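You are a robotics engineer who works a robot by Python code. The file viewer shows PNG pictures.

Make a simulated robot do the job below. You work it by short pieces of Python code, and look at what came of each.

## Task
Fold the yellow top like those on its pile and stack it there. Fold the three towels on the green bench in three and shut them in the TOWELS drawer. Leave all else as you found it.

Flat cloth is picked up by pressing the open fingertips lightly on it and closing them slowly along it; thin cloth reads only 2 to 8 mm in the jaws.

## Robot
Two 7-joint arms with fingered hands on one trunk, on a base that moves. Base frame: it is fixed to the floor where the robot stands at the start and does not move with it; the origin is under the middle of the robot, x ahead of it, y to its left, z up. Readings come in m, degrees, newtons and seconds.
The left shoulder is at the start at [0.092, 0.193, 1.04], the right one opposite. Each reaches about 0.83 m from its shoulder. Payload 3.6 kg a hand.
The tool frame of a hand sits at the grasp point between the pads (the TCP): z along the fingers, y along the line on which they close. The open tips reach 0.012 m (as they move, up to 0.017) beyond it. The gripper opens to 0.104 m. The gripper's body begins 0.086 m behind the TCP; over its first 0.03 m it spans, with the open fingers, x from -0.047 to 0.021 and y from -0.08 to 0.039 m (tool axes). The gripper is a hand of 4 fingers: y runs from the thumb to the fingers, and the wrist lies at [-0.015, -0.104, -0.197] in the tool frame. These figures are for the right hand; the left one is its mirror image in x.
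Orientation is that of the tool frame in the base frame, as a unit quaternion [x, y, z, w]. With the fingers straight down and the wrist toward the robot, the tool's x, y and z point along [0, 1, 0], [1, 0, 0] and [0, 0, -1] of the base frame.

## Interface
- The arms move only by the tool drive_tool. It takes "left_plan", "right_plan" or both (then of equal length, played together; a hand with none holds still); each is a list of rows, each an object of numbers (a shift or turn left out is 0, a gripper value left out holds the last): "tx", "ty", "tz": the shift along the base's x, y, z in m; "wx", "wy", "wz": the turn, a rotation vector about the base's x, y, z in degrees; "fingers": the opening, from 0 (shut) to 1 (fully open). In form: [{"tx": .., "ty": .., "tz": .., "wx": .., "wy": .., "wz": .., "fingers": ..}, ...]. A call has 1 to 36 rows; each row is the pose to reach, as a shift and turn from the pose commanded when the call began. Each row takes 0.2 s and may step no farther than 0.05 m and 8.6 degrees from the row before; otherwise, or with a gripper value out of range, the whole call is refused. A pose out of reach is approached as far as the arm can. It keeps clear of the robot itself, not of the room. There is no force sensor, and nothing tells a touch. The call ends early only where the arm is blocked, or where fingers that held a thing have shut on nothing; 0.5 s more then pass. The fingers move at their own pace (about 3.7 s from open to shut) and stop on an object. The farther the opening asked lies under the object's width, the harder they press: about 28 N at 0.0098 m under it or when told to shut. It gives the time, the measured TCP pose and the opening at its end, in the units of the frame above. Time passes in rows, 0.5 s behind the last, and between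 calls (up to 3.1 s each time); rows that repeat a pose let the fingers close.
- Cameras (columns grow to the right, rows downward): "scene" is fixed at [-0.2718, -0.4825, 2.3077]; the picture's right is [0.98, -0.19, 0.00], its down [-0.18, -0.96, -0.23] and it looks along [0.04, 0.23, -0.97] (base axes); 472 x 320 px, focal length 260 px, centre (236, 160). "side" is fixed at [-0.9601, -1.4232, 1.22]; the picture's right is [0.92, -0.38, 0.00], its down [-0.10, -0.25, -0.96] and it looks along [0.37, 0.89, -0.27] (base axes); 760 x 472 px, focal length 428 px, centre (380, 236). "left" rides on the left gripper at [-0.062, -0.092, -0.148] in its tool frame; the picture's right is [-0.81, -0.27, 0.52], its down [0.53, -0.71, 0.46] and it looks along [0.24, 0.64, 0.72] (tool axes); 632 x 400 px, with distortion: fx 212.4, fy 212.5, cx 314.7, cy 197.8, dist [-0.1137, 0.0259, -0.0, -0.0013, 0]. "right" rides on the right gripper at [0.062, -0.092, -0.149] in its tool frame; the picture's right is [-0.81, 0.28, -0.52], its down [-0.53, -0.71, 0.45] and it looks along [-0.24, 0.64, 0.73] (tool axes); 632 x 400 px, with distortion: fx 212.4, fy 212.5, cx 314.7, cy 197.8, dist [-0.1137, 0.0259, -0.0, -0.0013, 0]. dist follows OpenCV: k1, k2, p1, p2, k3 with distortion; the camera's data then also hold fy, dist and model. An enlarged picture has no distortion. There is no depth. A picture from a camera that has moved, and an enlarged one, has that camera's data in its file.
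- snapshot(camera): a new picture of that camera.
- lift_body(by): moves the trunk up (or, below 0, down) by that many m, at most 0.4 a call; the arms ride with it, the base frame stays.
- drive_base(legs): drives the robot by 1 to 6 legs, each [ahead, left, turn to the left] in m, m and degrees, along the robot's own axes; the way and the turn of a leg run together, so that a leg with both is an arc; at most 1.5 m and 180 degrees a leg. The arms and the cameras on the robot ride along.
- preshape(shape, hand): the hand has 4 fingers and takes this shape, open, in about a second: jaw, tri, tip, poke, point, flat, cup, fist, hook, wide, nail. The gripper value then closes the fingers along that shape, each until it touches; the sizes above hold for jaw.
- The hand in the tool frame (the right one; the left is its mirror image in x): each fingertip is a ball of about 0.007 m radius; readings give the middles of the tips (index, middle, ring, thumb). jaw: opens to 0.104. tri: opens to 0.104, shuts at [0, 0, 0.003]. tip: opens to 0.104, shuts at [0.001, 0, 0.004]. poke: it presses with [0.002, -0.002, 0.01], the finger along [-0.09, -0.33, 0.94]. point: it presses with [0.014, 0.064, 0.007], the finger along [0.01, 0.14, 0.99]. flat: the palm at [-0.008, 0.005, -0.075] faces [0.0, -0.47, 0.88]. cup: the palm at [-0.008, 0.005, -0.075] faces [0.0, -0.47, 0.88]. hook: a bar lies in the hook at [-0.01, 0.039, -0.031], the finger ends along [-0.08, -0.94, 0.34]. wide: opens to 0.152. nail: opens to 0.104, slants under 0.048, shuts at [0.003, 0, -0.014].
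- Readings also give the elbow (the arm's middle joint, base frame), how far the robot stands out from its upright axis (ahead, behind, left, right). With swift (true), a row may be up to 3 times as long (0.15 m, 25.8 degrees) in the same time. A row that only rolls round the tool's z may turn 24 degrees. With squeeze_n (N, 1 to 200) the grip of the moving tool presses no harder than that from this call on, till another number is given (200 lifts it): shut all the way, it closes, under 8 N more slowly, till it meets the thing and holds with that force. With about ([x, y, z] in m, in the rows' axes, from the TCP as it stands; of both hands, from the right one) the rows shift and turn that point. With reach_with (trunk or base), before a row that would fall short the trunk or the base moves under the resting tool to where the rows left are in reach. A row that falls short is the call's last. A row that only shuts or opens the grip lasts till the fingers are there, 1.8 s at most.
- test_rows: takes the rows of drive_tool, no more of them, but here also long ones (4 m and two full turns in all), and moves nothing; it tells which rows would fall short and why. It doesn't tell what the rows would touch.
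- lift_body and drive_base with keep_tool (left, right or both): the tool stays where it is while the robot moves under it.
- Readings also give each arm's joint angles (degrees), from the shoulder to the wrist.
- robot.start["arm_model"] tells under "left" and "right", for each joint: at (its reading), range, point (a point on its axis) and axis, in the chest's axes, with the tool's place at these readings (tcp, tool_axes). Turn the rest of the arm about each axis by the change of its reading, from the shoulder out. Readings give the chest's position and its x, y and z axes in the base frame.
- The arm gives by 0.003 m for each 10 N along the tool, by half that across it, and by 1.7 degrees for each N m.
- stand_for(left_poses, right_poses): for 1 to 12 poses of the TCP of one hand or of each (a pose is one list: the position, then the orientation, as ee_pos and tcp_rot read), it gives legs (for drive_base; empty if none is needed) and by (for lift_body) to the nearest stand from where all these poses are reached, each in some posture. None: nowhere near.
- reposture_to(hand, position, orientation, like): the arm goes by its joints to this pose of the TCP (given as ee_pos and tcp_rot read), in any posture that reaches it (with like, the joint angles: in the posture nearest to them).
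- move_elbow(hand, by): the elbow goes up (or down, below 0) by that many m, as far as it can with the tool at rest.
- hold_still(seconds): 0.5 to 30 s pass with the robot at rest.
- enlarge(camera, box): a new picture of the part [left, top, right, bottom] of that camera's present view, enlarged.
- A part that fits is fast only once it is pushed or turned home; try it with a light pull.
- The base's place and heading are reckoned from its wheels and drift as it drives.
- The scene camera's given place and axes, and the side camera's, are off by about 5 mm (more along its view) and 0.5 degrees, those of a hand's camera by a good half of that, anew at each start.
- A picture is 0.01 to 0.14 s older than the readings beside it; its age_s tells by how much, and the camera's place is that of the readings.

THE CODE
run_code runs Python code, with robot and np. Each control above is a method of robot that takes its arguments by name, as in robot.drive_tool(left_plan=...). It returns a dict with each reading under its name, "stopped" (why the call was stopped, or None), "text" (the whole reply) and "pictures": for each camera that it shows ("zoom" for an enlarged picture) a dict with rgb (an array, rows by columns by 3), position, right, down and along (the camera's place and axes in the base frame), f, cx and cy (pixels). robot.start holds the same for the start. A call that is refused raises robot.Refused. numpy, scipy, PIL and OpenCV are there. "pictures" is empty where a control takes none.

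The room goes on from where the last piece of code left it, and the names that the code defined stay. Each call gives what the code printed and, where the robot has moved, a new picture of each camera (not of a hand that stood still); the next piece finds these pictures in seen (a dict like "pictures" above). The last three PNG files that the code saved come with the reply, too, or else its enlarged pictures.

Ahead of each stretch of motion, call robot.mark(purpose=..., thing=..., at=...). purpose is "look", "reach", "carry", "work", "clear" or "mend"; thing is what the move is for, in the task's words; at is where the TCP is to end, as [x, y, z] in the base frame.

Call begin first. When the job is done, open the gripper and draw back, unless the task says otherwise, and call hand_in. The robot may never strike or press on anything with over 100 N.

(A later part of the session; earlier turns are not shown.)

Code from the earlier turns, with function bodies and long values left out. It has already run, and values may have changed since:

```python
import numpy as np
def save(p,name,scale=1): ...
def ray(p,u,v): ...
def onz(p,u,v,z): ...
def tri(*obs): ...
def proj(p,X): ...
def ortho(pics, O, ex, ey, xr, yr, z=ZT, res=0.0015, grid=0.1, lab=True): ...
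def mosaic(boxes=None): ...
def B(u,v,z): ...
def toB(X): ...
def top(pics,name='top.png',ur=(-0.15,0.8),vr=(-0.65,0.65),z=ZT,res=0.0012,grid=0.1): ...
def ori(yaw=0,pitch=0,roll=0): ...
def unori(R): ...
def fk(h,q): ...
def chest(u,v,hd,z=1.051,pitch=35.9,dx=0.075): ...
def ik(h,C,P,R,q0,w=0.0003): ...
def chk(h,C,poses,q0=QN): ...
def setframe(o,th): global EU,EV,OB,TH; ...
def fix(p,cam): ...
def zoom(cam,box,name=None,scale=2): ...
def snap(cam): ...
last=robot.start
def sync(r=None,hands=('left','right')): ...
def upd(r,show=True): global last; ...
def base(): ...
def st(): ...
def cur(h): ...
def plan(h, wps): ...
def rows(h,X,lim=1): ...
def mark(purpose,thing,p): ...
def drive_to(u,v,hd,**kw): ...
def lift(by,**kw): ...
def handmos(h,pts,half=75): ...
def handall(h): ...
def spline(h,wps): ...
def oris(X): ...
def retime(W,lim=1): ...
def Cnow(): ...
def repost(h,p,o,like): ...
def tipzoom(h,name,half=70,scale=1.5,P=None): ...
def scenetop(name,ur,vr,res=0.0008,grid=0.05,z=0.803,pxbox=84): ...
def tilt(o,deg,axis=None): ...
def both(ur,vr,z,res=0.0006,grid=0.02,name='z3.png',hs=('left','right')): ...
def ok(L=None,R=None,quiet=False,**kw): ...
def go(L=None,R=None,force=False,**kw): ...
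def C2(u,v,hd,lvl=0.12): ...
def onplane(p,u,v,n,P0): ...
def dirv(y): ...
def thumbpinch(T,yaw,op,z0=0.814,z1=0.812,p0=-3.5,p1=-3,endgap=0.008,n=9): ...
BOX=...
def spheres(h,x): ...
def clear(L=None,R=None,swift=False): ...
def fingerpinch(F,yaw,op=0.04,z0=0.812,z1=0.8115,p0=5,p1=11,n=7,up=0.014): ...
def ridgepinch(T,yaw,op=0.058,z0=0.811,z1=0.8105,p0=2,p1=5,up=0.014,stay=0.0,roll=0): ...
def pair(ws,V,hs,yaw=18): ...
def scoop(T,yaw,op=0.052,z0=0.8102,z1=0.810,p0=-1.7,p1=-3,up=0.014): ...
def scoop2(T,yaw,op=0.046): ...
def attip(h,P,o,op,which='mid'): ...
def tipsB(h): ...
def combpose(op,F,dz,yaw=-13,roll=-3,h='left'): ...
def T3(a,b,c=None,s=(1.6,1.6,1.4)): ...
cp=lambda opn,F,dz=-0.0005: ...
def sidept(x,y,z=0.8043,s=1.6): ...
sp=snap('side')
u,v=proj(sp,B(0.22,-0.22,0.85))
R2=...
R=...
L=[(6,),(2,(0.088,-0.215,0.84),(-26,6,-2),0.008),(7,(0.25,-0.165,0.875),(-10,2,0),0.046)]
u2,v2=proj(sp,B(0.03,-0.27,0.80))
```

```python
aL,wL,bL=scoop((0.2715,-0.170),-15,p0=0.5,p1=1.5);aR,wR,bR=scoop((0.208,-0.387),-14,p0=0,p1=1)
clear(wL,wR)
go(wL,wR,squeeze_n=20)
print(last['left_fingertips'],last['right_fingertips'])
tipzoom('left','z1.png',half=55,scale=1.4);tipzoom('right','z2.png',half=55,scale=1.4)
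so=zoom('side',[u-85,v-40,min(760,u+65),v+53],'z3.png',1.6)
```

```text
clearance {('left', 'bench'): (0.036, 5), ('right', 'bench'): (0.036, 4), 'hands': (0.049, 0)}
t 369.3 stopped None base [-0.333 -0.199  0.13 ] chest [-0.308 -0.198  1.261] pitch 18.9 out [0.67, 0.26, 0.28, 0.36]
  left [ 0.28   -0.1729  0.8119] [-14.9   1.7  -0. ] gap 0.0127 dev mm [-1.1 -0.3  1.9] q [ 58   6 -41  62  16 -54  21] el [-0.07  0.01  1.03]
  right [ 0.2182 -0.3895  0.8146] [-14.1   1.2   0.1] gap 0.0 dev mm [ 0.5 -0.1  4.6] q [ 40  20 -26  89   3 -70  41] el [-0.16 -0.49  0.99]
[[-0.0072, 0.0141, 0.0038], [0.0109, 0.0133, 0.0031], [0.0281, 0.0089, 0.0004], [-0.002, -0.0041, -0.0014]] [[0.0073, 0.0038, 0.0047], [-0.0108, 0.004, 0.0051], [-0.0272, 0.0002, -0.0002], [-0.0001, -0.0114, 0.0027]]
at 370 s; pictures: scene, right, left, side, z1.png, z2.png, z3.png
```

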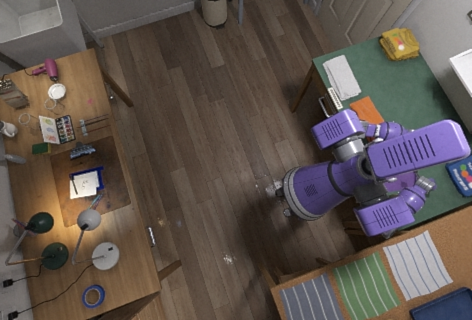

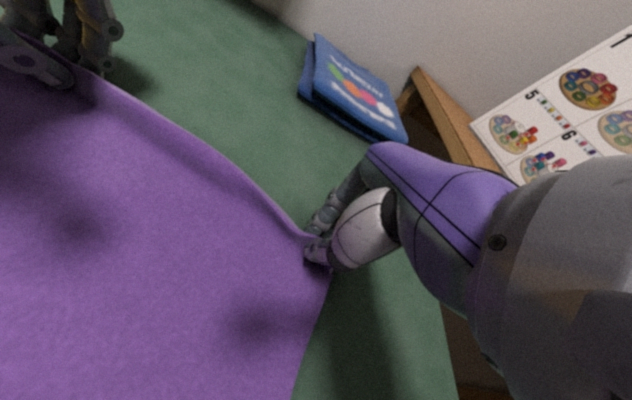

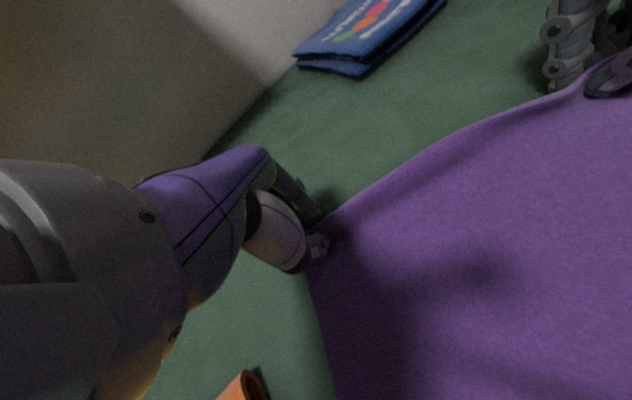

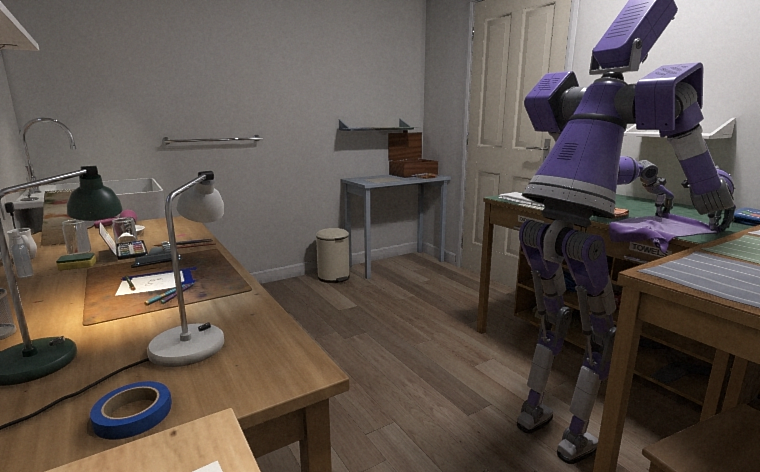

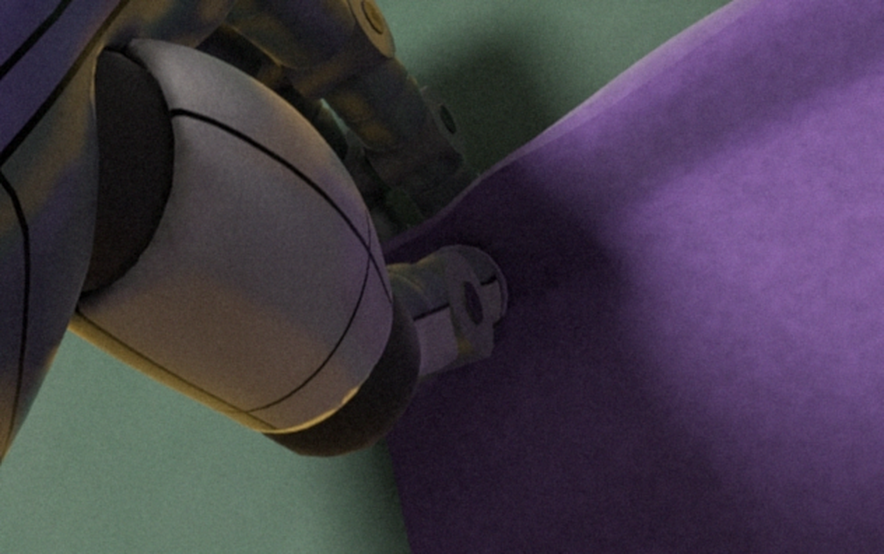

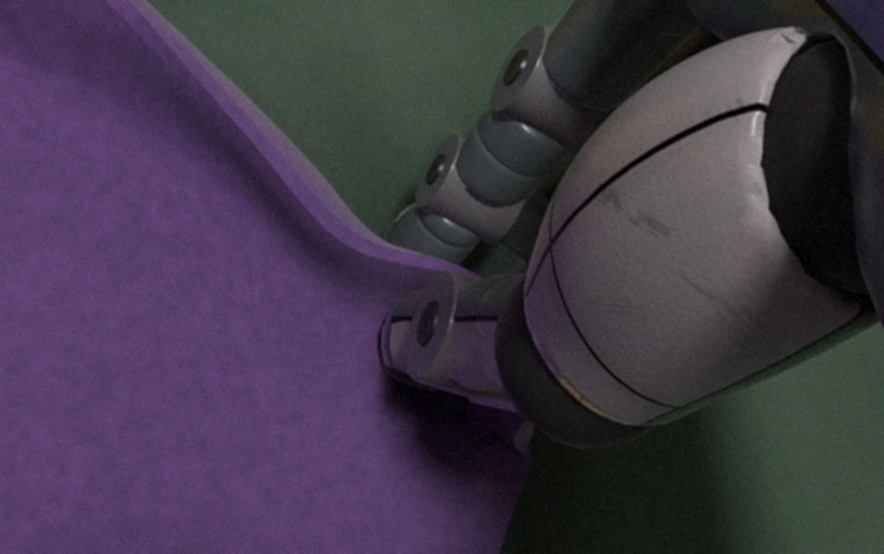

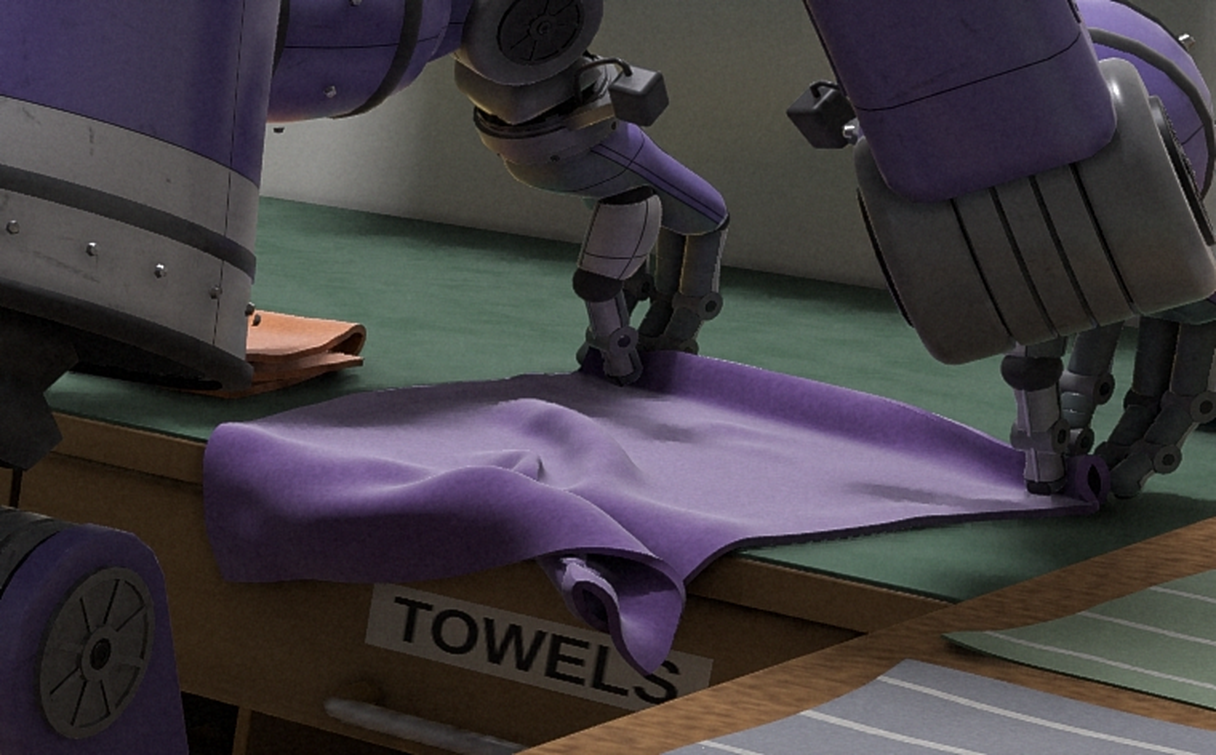

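```python
V=-0.238;hs=0.111
mark('work','purple towel',(0.385,V,0.90))
L=[(2,(0.283,-0.171,0.832),(-14,2,0),0),(4,(0.335,-0.146,0.858),(-9,7,0),0),(4,(0.375,-0.13,0.882),tilt((-5,0,0),13),0),(2,(0.388,V+hs,0.897),tilt((-4,0,0),16),0)]
R=[(2,(0.223,-0.387,0.832),(-13,2,0),0),(4,(0.298,-0.365,0.858),(-4,7,0),0),(4,(0.367,-0.352,0.884),tilt((3,0,0),13),0),(2,(0.388,V-hs,0.897),tilt((4,0,0),16),0)]
clear(L,R)
go(L,R)
print(last['left_fingertips'],last['right_fingertips'])
so=zoom('side',[u-75,v-45,min(760,u+75),v+45],'z3.png',1.6)
```

```text
clearance {('left', 'bench'): (0.049, 0), ('right', 'bench'): (0.049, 0), 'hands': (0.048, 1)}
t 372.5 stopped None base [-0.333 -0.199  0.13 ] chest [-0.308 -0.198  1.261] pitch 18.9 out [0.76, 0.26, 0.28, 0.32]
  left [ 0.3871 -0.1277  0.8979] [-4.2 16.2  1. ] gap 0.0057 dev mm [-0.9 -0.7  0.9] q [ 68   5 -37  51   5 -44  30] el [-0.04  0.    1.07]
  right [ 0.3873 -0.3489  0.8978] [ 4.2 15.8 -1.2] gap 0.0 dev mm [-0.7  0.1  0.8] q [ 66  12 -31  55  14 -44  19] el [-0.05 -0.44  1.06]
[[-0.008, 0.0128, 0.0045], [0.0105, 0.0118, 0.0048], [0.0283, 0.0048, 0.0008], [-0.0013, -0.0037, 0.0001]] [[0.0067, 0.0052, 0.005], [-0.0128, 0.0051, 0.0051], [-0.0272, 0.0002, -0.0002], [0.0014, -0.0084, 0.0024]]
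at 373 s; pictures: scene, right, left, side, z3.png
```

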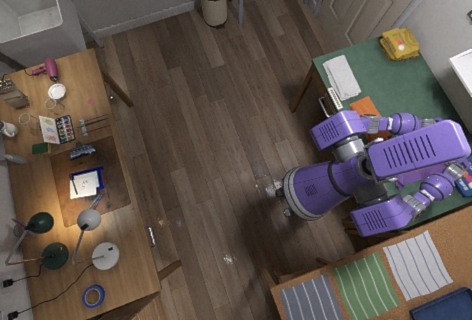

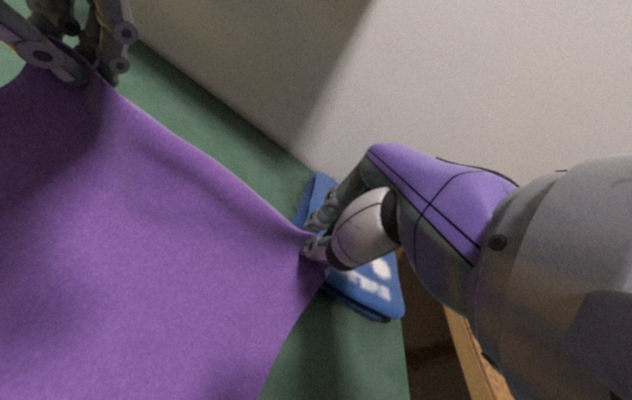

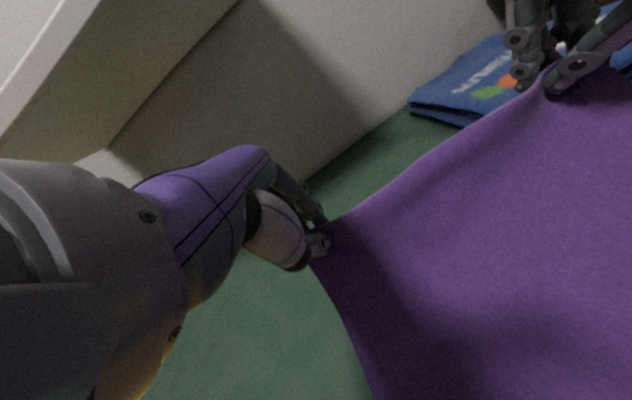

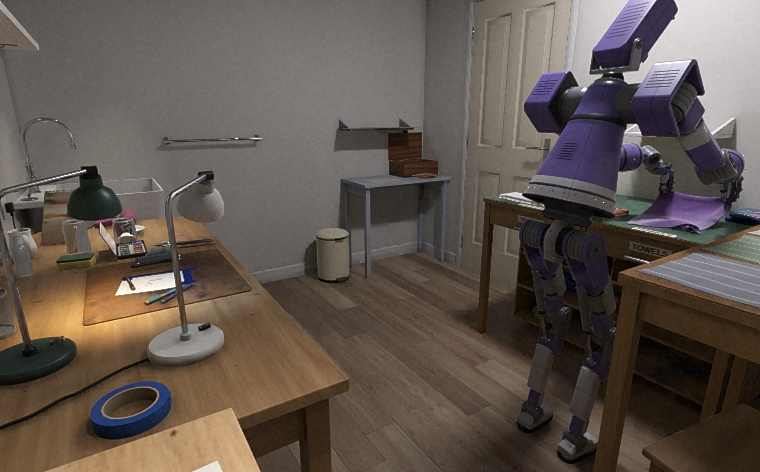

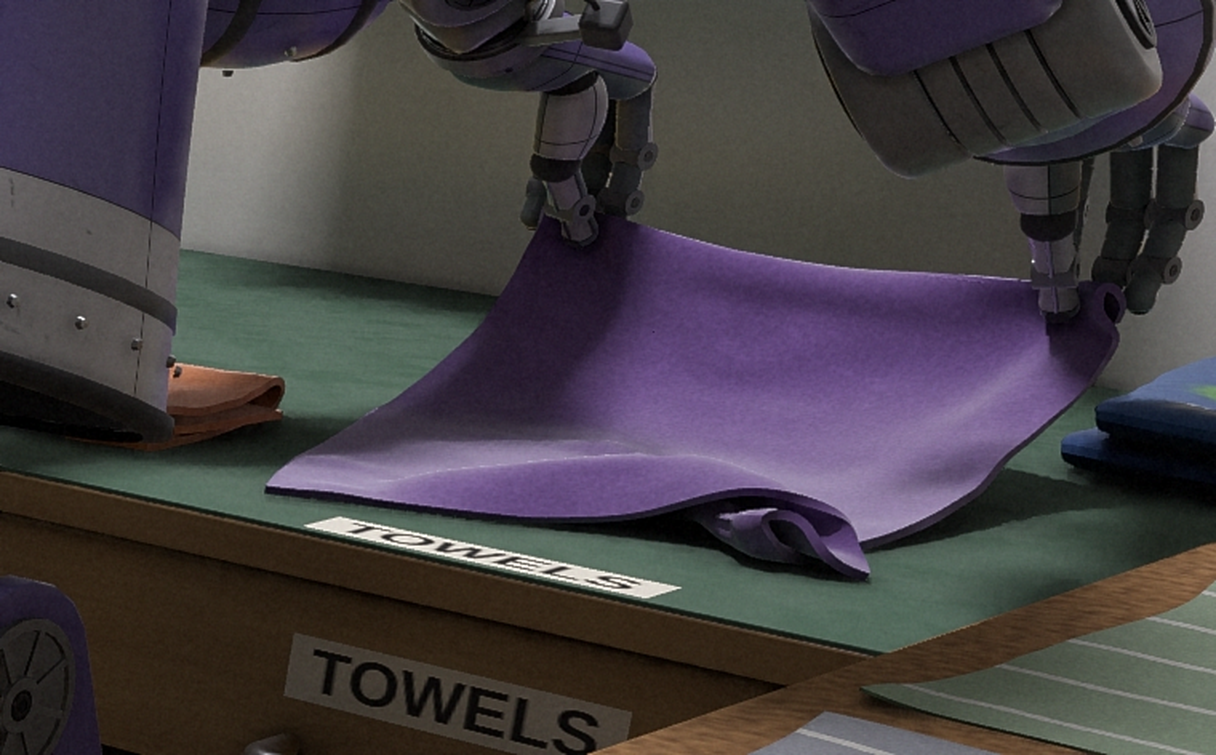

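```python
for n,(x,y),z in[('nearL',(266,487),0.8043),('mid',(560,519),0.8043),('tip',(868,575),0.8043),('under',(770,560),0.803),('sideR',(868,545),0.805),('sideR2',(960,502),0.805),('sideL',(330,445),0.805)]:
    print(n,sidept(x,y,z))
u2,v2=proj(sp,B(0.10,-0.34,0.81));so=zoom('side',[u2-24,v2-15,u2+24,v2+15],'z3.png',1.6)
Ps=scenetop('z2.png',(0.0,0.35),(-0.45,-0.05),res=0.0005,grid=0.02)
```

```text
nearL [ 0.0568 -0.1471  0.8043]
mid [ 0.1125 -0.256   0.8043]
tip [ 0.1228 -0.38    0.8043]
under [ 0.1198 -0.3423  0.803 ]
sideR [ 0.179  -0.3571  0.805 ]
sideR2 [ 0.3085 -0.3435  0.805 ]
sideL [ 0.1714 -0.1168  0.805 ]
at 373 s; pictures: z3.png, z2.png
```

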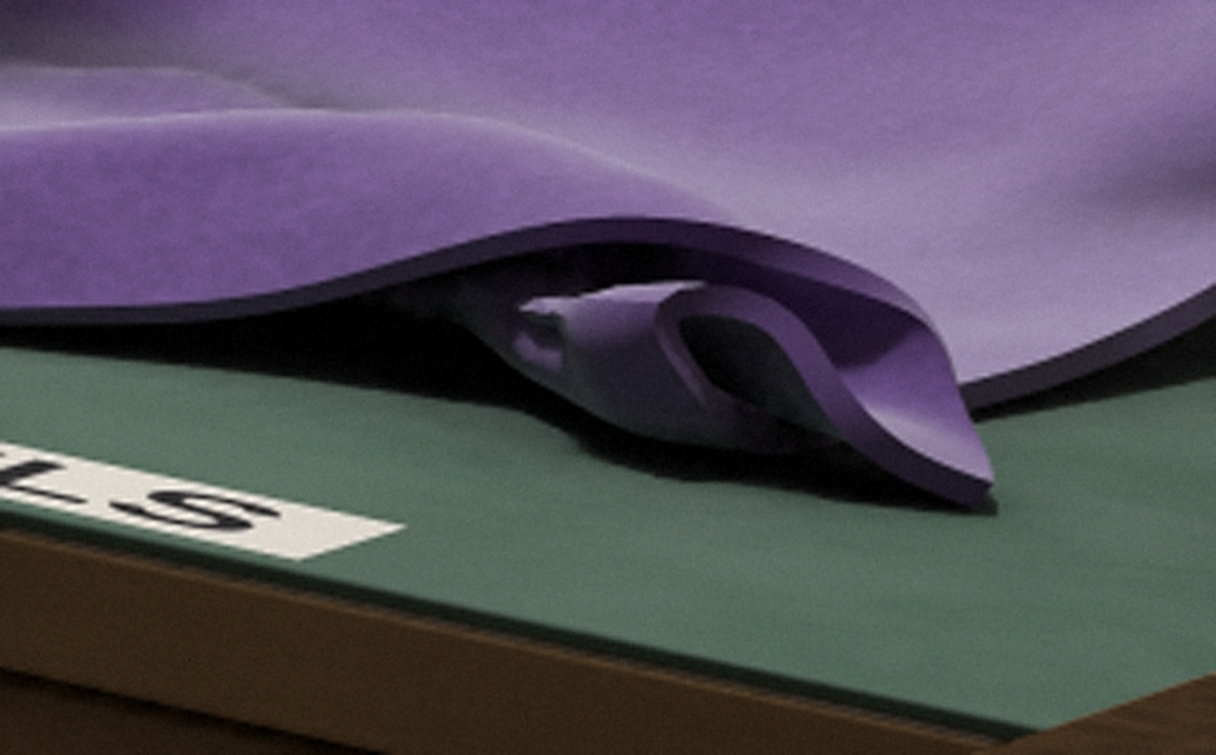

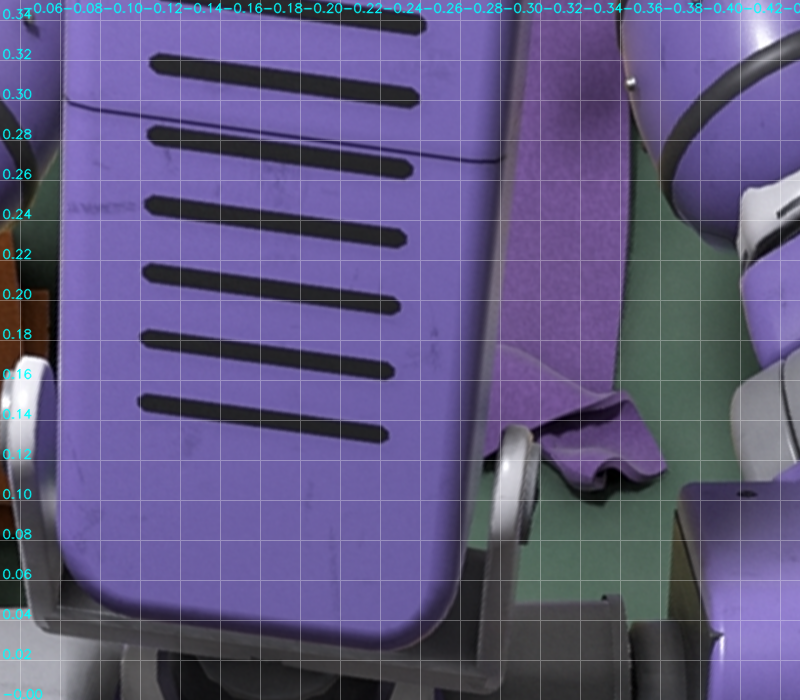

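```python
V=-0.235
mark('work','purple towel',(0.25,V,0.823))
L,R=pair([(3,0.350,0.893,25),(3,0.290,0.864,35),(3,0.260,0.832,34),(3,0.250,0.8235,13)],V,hs,4)
clear(L,R)
go(L,R)
print(last['left_fingertips'],last['right_fingertips'])
so=zoom('side',[u-75,v-45,min(760,u+75),v+45],'z3.png',1.6)
P=both((0.10,0.40),(-0.42,-0.04),0.806,0.00055,name='z1.png')
```

```text
clearance {('left', 'bench'): (0.034, 9), ('right', 'bench'): (0.034, 9)}
t 376.0 stopped None base [-0.333 -0.199  0.13 ] chest [-0.308 -0.198  1.261] pitch 18.9 out [0.63, 0.26, 0.33, 0.36]
  left [ 0.2487 -0.1243  0.824 ] [-4.1 13.3  1.1] gap 0.0051 dev mm [-1.3 -0.3  0.5] q [ 44  15 -38  85  -4 -55  39] el [-0.14  0.06  0.99]
  right [ 0.2493 -0.3458  0.8243] [ 3.8 13.1 -0.6] gap 0.0 dev mm [-0.7  0.2  0.8] q [ 40  21 -30  88   4 -51  30] el [-0.16 -0.49  0.98]
[[-0.008, 0.0128, 0.0045], [0.0112, 0.0108, 0.0043], [0.0276, 0.0041, -0.0001], [-0.0023, -0.0042, 0.0006]] [[0.0067, 0.0052, 0.005], [-0.0119, 0.0048, 0.0047], [-0.0272, 0.0002, -0.0002], [0.0014, -0.0084, 0.0024]]
at 376 s; pictures: scene, right, left, side, z3.png, z1.png
```

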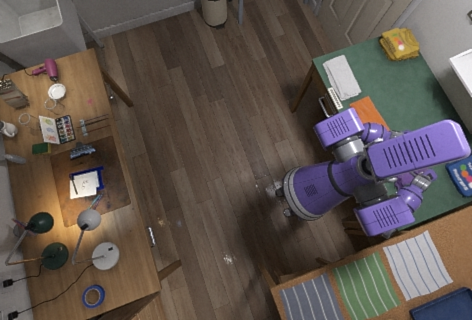

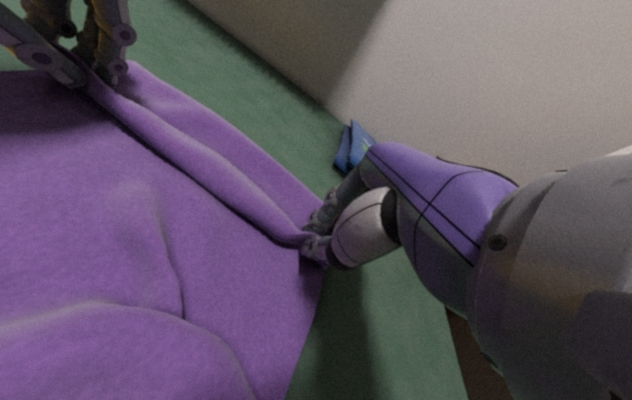

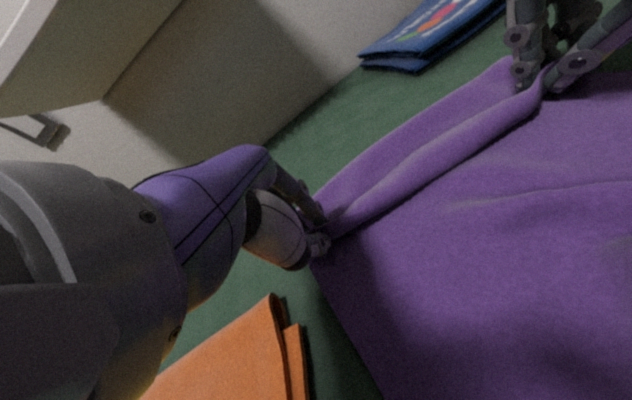

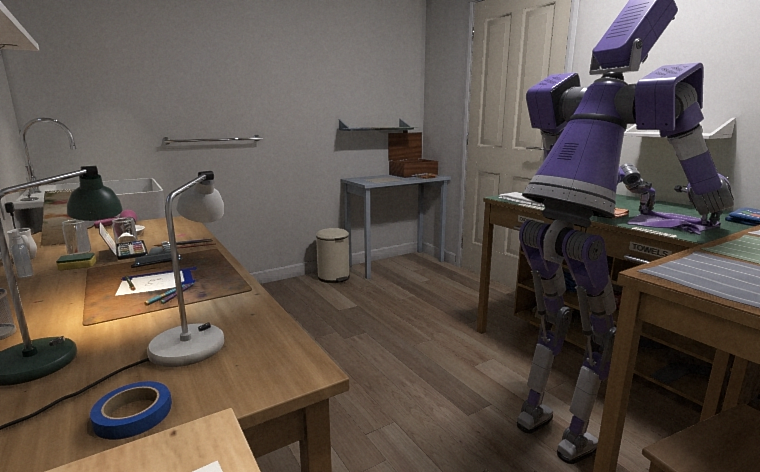

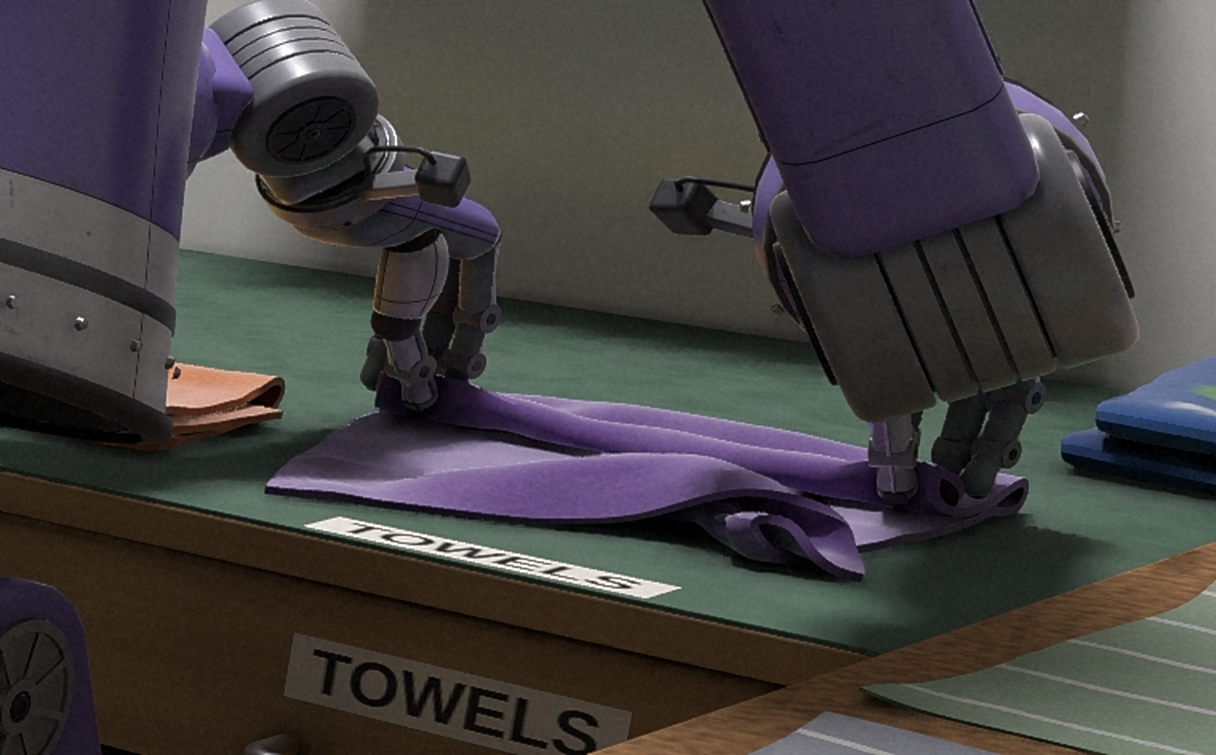

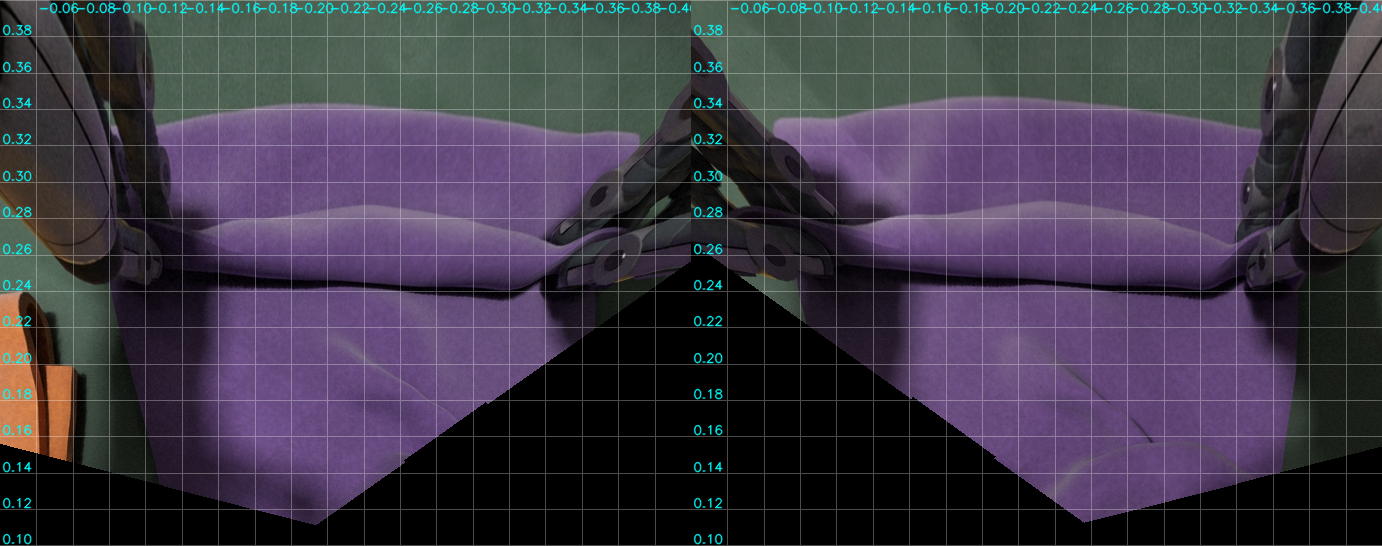

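```python
mark('clear','purple towel',(0.17,V,0.87))
L,R=pair([(3,0.238,0.823,8,0.016),(3,0.205,0.823,4,0.026),(2,0.183,0.826,0,0.028),(3,0.165,0.872,2,0.02),(2,0.135,0.885,4,0.014)],V,hs,4)
clear(L,R)
go(L,R)
so=zoom('side',[u-75,v-45,min(760,u+75),v+45],'z3.png',1.6)
P=both((0.02,0.38),(-0.42,-0.04),0.808,0.00055,name='z1.png')
```

```text
clearance {('left', 'bench'): (0.049, 0), ('right', 'bench'): (0.049, 0)}
t 379.1 stopped None base [-0.333 -0.199  0.13 ] chest [-0.308 -0.198  1.261] pitch 18.9 out [0.52, 0.26, 0.36, 0.41]
  left [ 0.1342 -0.124   0.8861] [-4.2  4.2  0.5] gap 0.0181 dev mm [-0.8 -0.   1.1] q [ 36  21 -38 116   3 -83  39] el [-0.18  0.09  0.98]
  right [ 0.1341 -0.3461  0.8856] [ 3.8  4.  -0.2] gap 0.0159 dev mm [-0.9 -0.1  0.6] q [ 31  29 -28 119  11 -78  33] el [-0.21 -0.53  0.99]
at 379 s; pictures: scene, right, left, side, z3.png, z1.png
```

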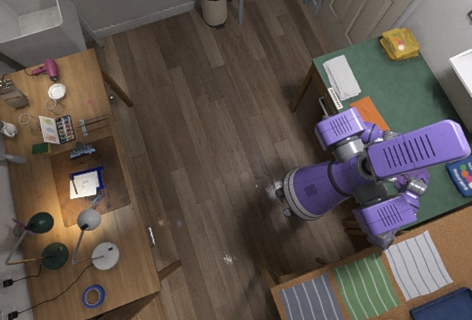

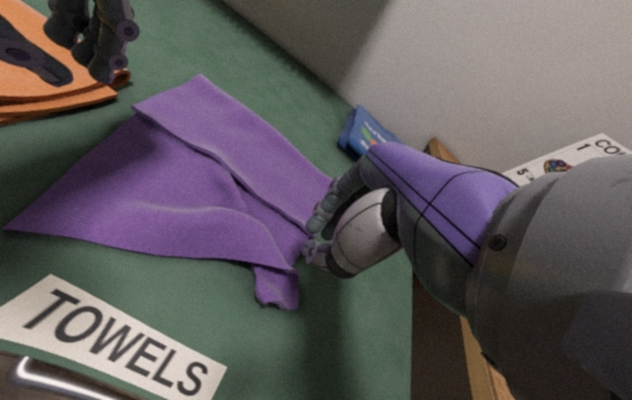

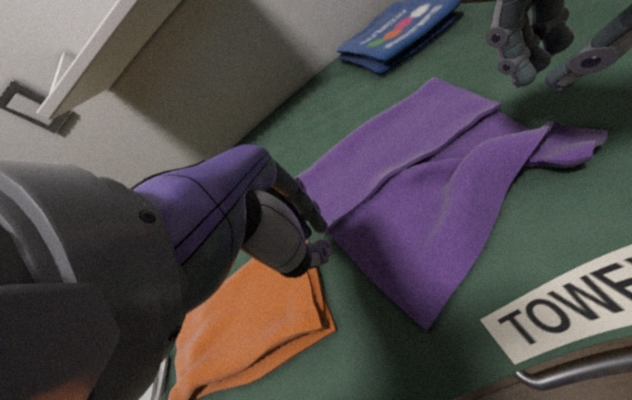

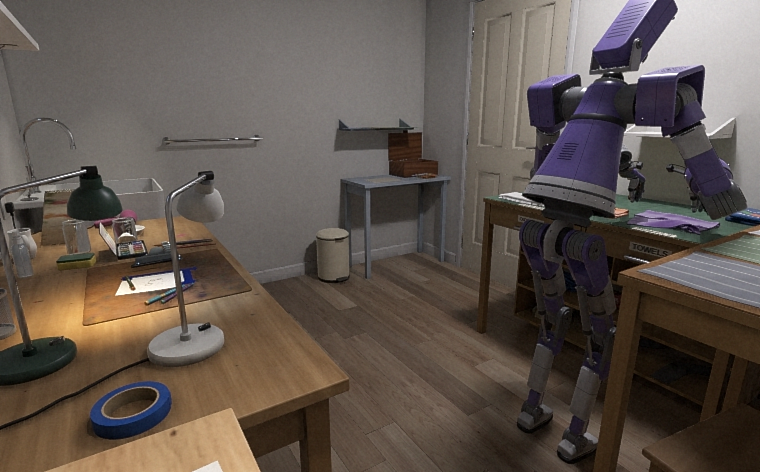

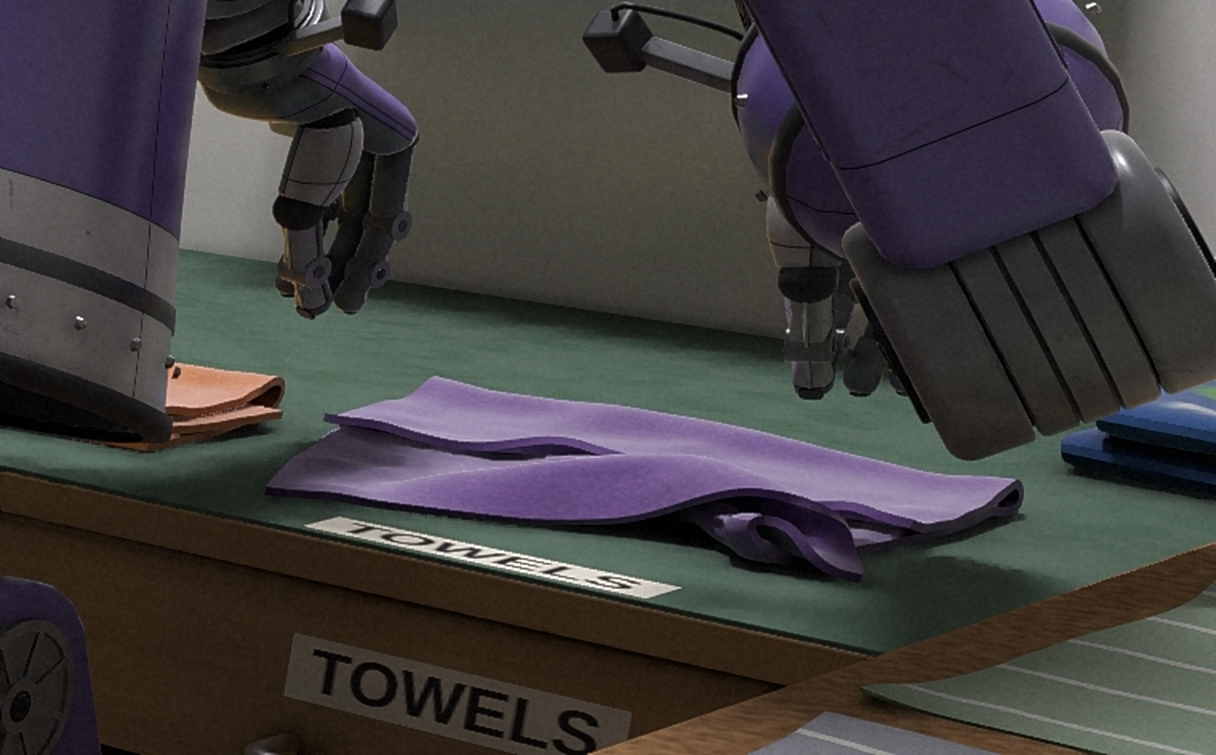

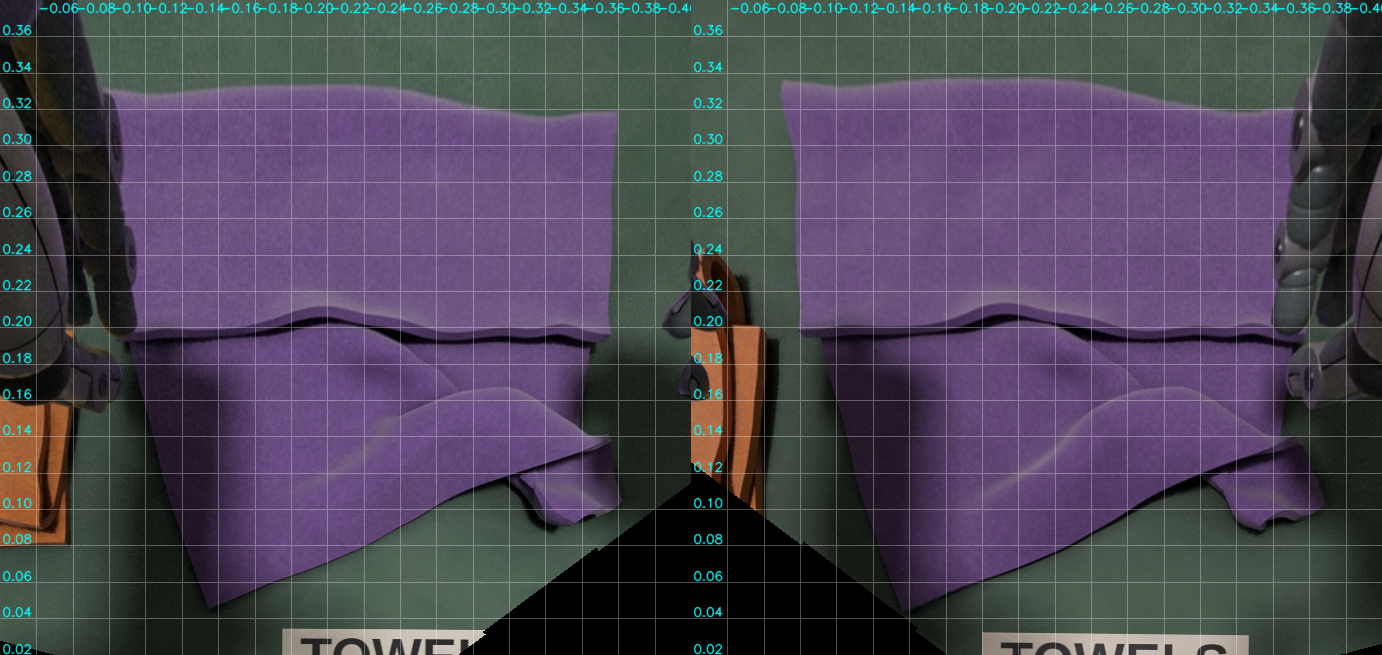

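```python
mark('mend','purple towel',(0.135,-0.325,0.816))
F=(0.186,-0.352,0.8088)
cp=lambda opn,F,dz: combpose(opn,F,dz,yaw=-18,roll=1,h='right')+(opn,)
R=[(3,)+cp(0.014,(0.186,-0.352,0.85),0.005),(3,)+cp(0.014,F,0.0055)]
for opn,dz in[(0.029,0.0065),(0.044,0.007),(0.059,0.007),(0.074,0.007),(0.089,0.007),(0.104,0.007)]:
    R.append((3,)+cp(opn,F,dz))
L=[(3,(0.078,-0.160,0.84),(4,2,0),0.014),(3,(0.076,-0.163,0.8115),(5,2,0),0.014),(4,),(14,(0.079,-0.124,0.8115),(-11,2,0),0.014)]
print(np.round([w[1]+w[2] for w in R],3))
clear(L,R);print(ok(L,R))
oa=tipzoom('left','z1.png',half=50,scale=1.6,P=(0.14,-0.33,0.815));ob=tipzoom('right','z2.png',half=60,scale=1.6,P=(0.14,-0.33,0.815))
```

```text
[[  0.177  -0.338   0.856 -18.     -7.928   1.   ]
 [  0.177  -0.338   0.815 -18.     -8.927   1.   ]
 [  0.17   -0.335   0.816 -18.     -7.181   1.   ]
 [  0.162  -0.333   0.816 -18.     -5.837   1.   ]
 [  0.155  -0.33    0.816 -18.     -4.651   1.   ]
 [  0.148  -0.328   0.816 -18.     -3.866   1.   ]
 [  0.141  -0.326   0.816 -18.     -3.307   1.   ]
 [  0.134  -0.323   0.816 -18.     -2.89    1.   ]]
clearance {('left', 'bench'): (0.039, 24), ('right', 'bench'): (0.035, 6), 'hands': (0.04, 0)}
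25 rows: every row is in reach
True
at 379 s; pictures: scene, side, z1.png, z2.png
```

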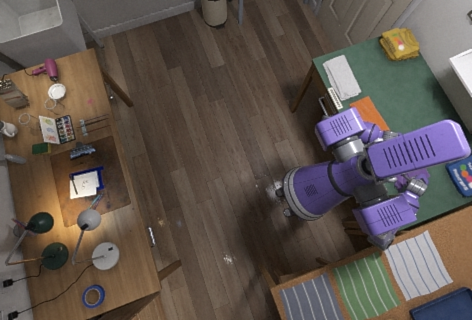

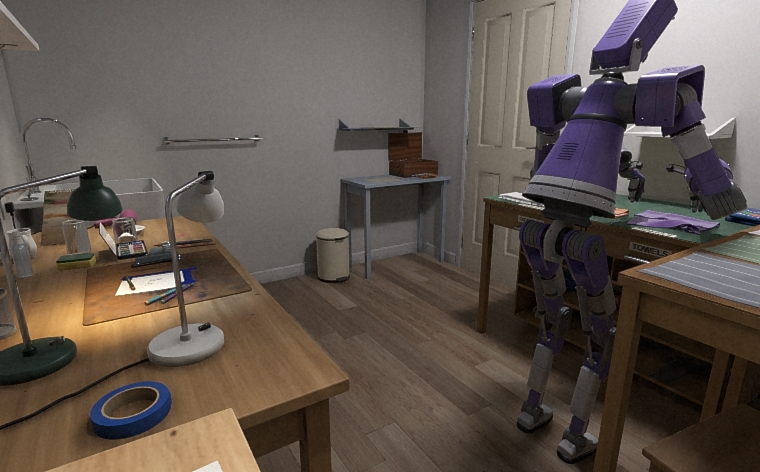

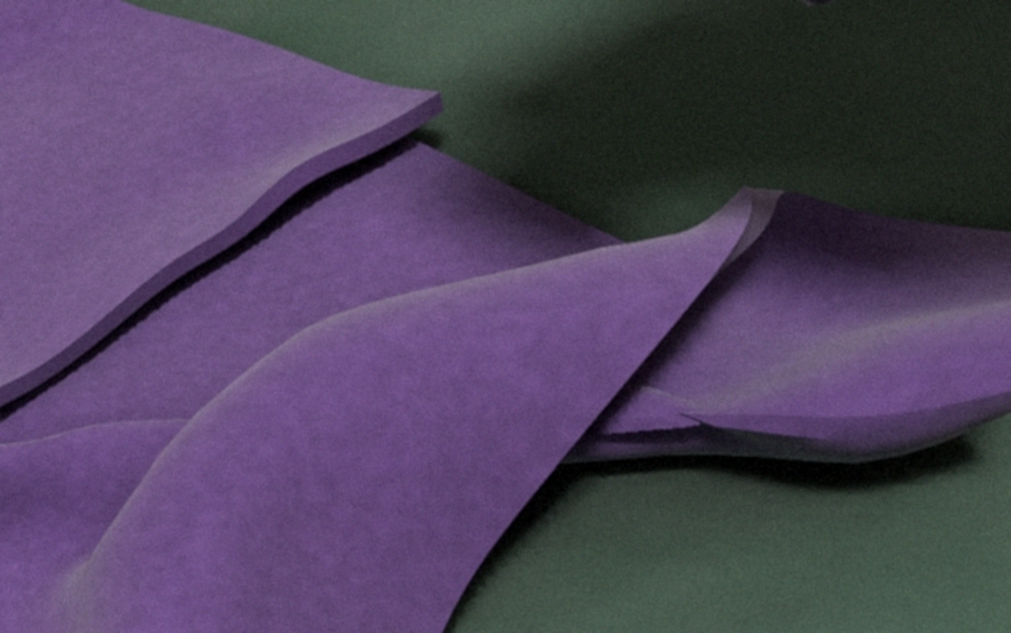

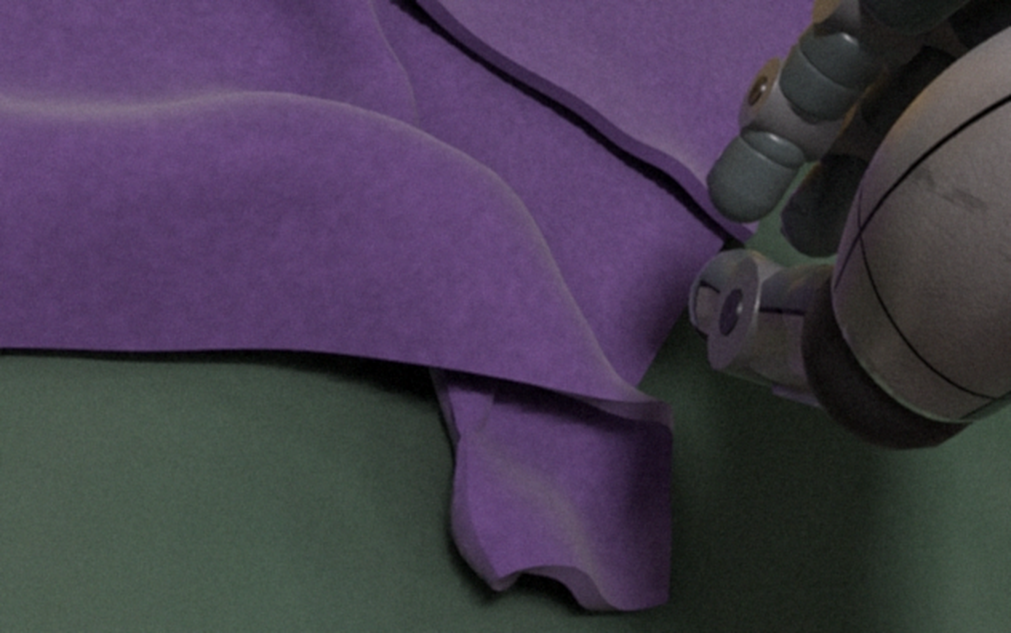

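```python
print(L);print(R)
st()
```

```text
[(3, (0.078, -0.16, 0.84), (4, 2, 0), 0.014), (3, (0.076, -0.163, 0.8115), (5, 2, 0), 0.014), (4,), (14, (0.079, -0.124, 0.8115), (-11, 2, 0), 0.014)]
[(3, (np.float64(0.1767393950326501), np.float64(-0.337500126335504), np.float64(0.8560823399569862)), (-18, np.float64(-7.928141766202214), 1), 0.014), (3, (np.float64(0.17684213481695707), np.float64(-0.33753350851501207), np.float64(0.8151130127042469)), (-18, np.float64(-8.926795821047016), 1), 0.014), (3, (np.float64(0.16958803686871426), np.float64(-0.3351765092132253), np.float64(0.8156459932752397)), (-18, np.float64(-7.180755781458282), 1), 0.029), (3, (np.float64(0.16234482506995038), np.float64(-0.33282304703582033), np.float64(0.8159187902089045)), (-18, np.float64(-5.836779601163232), 1), 0.044), (3, (np.float64(0.1551010357225005), np.float64(-0.3304693972014718), np.float64(0.8159370266715084)), (-18, np.float64(-4.650709004879829), 1), 0.059), (3, (np.float64(0.14789454649988756), np.float64(-0.3281278669123546), np.float64(0.8159481239074681)), (-18, np.float64(-3.865568691912916), 1), 0.074), (3, (np.float64(0.1407092404500838), np.float64(-0.3257932194533119), np.float64(0.8159555400054368)), (-18, np.float64(-3.3073621796708372), 1), 0.089), (3, (np.float64(0.1335371182349232), np.float64(-0.3234628556818167), np.float64(0.8159608261441503)), (-18, np.float64(-2.890088242943503), 1), 0.104)]
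t 379.1 stopped None base [-0.333 -0.199  0.13 ] chest [-0.308 -0.198  1.261] pitch 18.9 out [0.52, 0.26, 0.36, 0.41]
  left [ 0.1342 -0.124   0.8861] [-4.2  4.2  0.5] gap 0.0181 dev mm [-0.8 -0.   1.1] q [ 36  21 -38 116   3 -83  39] el [-0.18  0.09  0.98]
  right [ 0.1341 -0.3461  0.8856] [ 3.8  4.  -0.2] gap 0.0159 dev mm [-0.9 -0.1  0.6] q [ 31  29 -28 119  11 -78  33] el [-0.21 -0.53  0.99]
at 379 s; pictures: none, as the robot has not moved
```

```python
P=both((0.0,0.38),(-0.44,-0.04),0.806,0.0006,name='z3.png')
s=snap('side');save(s,'z1.png',1.6)
s2=snap('scene');save(s2,'z2.png',2.5)
print(BOX)
```

```text
{'shelf': ((0.47, 0.75), (-0.22, 0.16), (1.115, 1.145)), 'brkL': ((0.52, 0.75), (0.13, 0.16), (1.14, 1.22)), 'brkR': ((0.52, 0.75), (-0.22, -0.18), (1.14, 1.22)), 'wall': ((0.69, 1), (-2, 2), (0, 3)), 'bench': ((0, 0.7), (-0.58, 0.59), (0.65, 0.8)), 'cork': ((-0.8, 0.7), (-1.3, -0.575), (0.8, 0.9)), 'blue': ((0.427, 0.69), (-0.56, -0.34), (0.8, 0.855))}
at 379 s; pictures: z3.png, z1.png, z2.png
```

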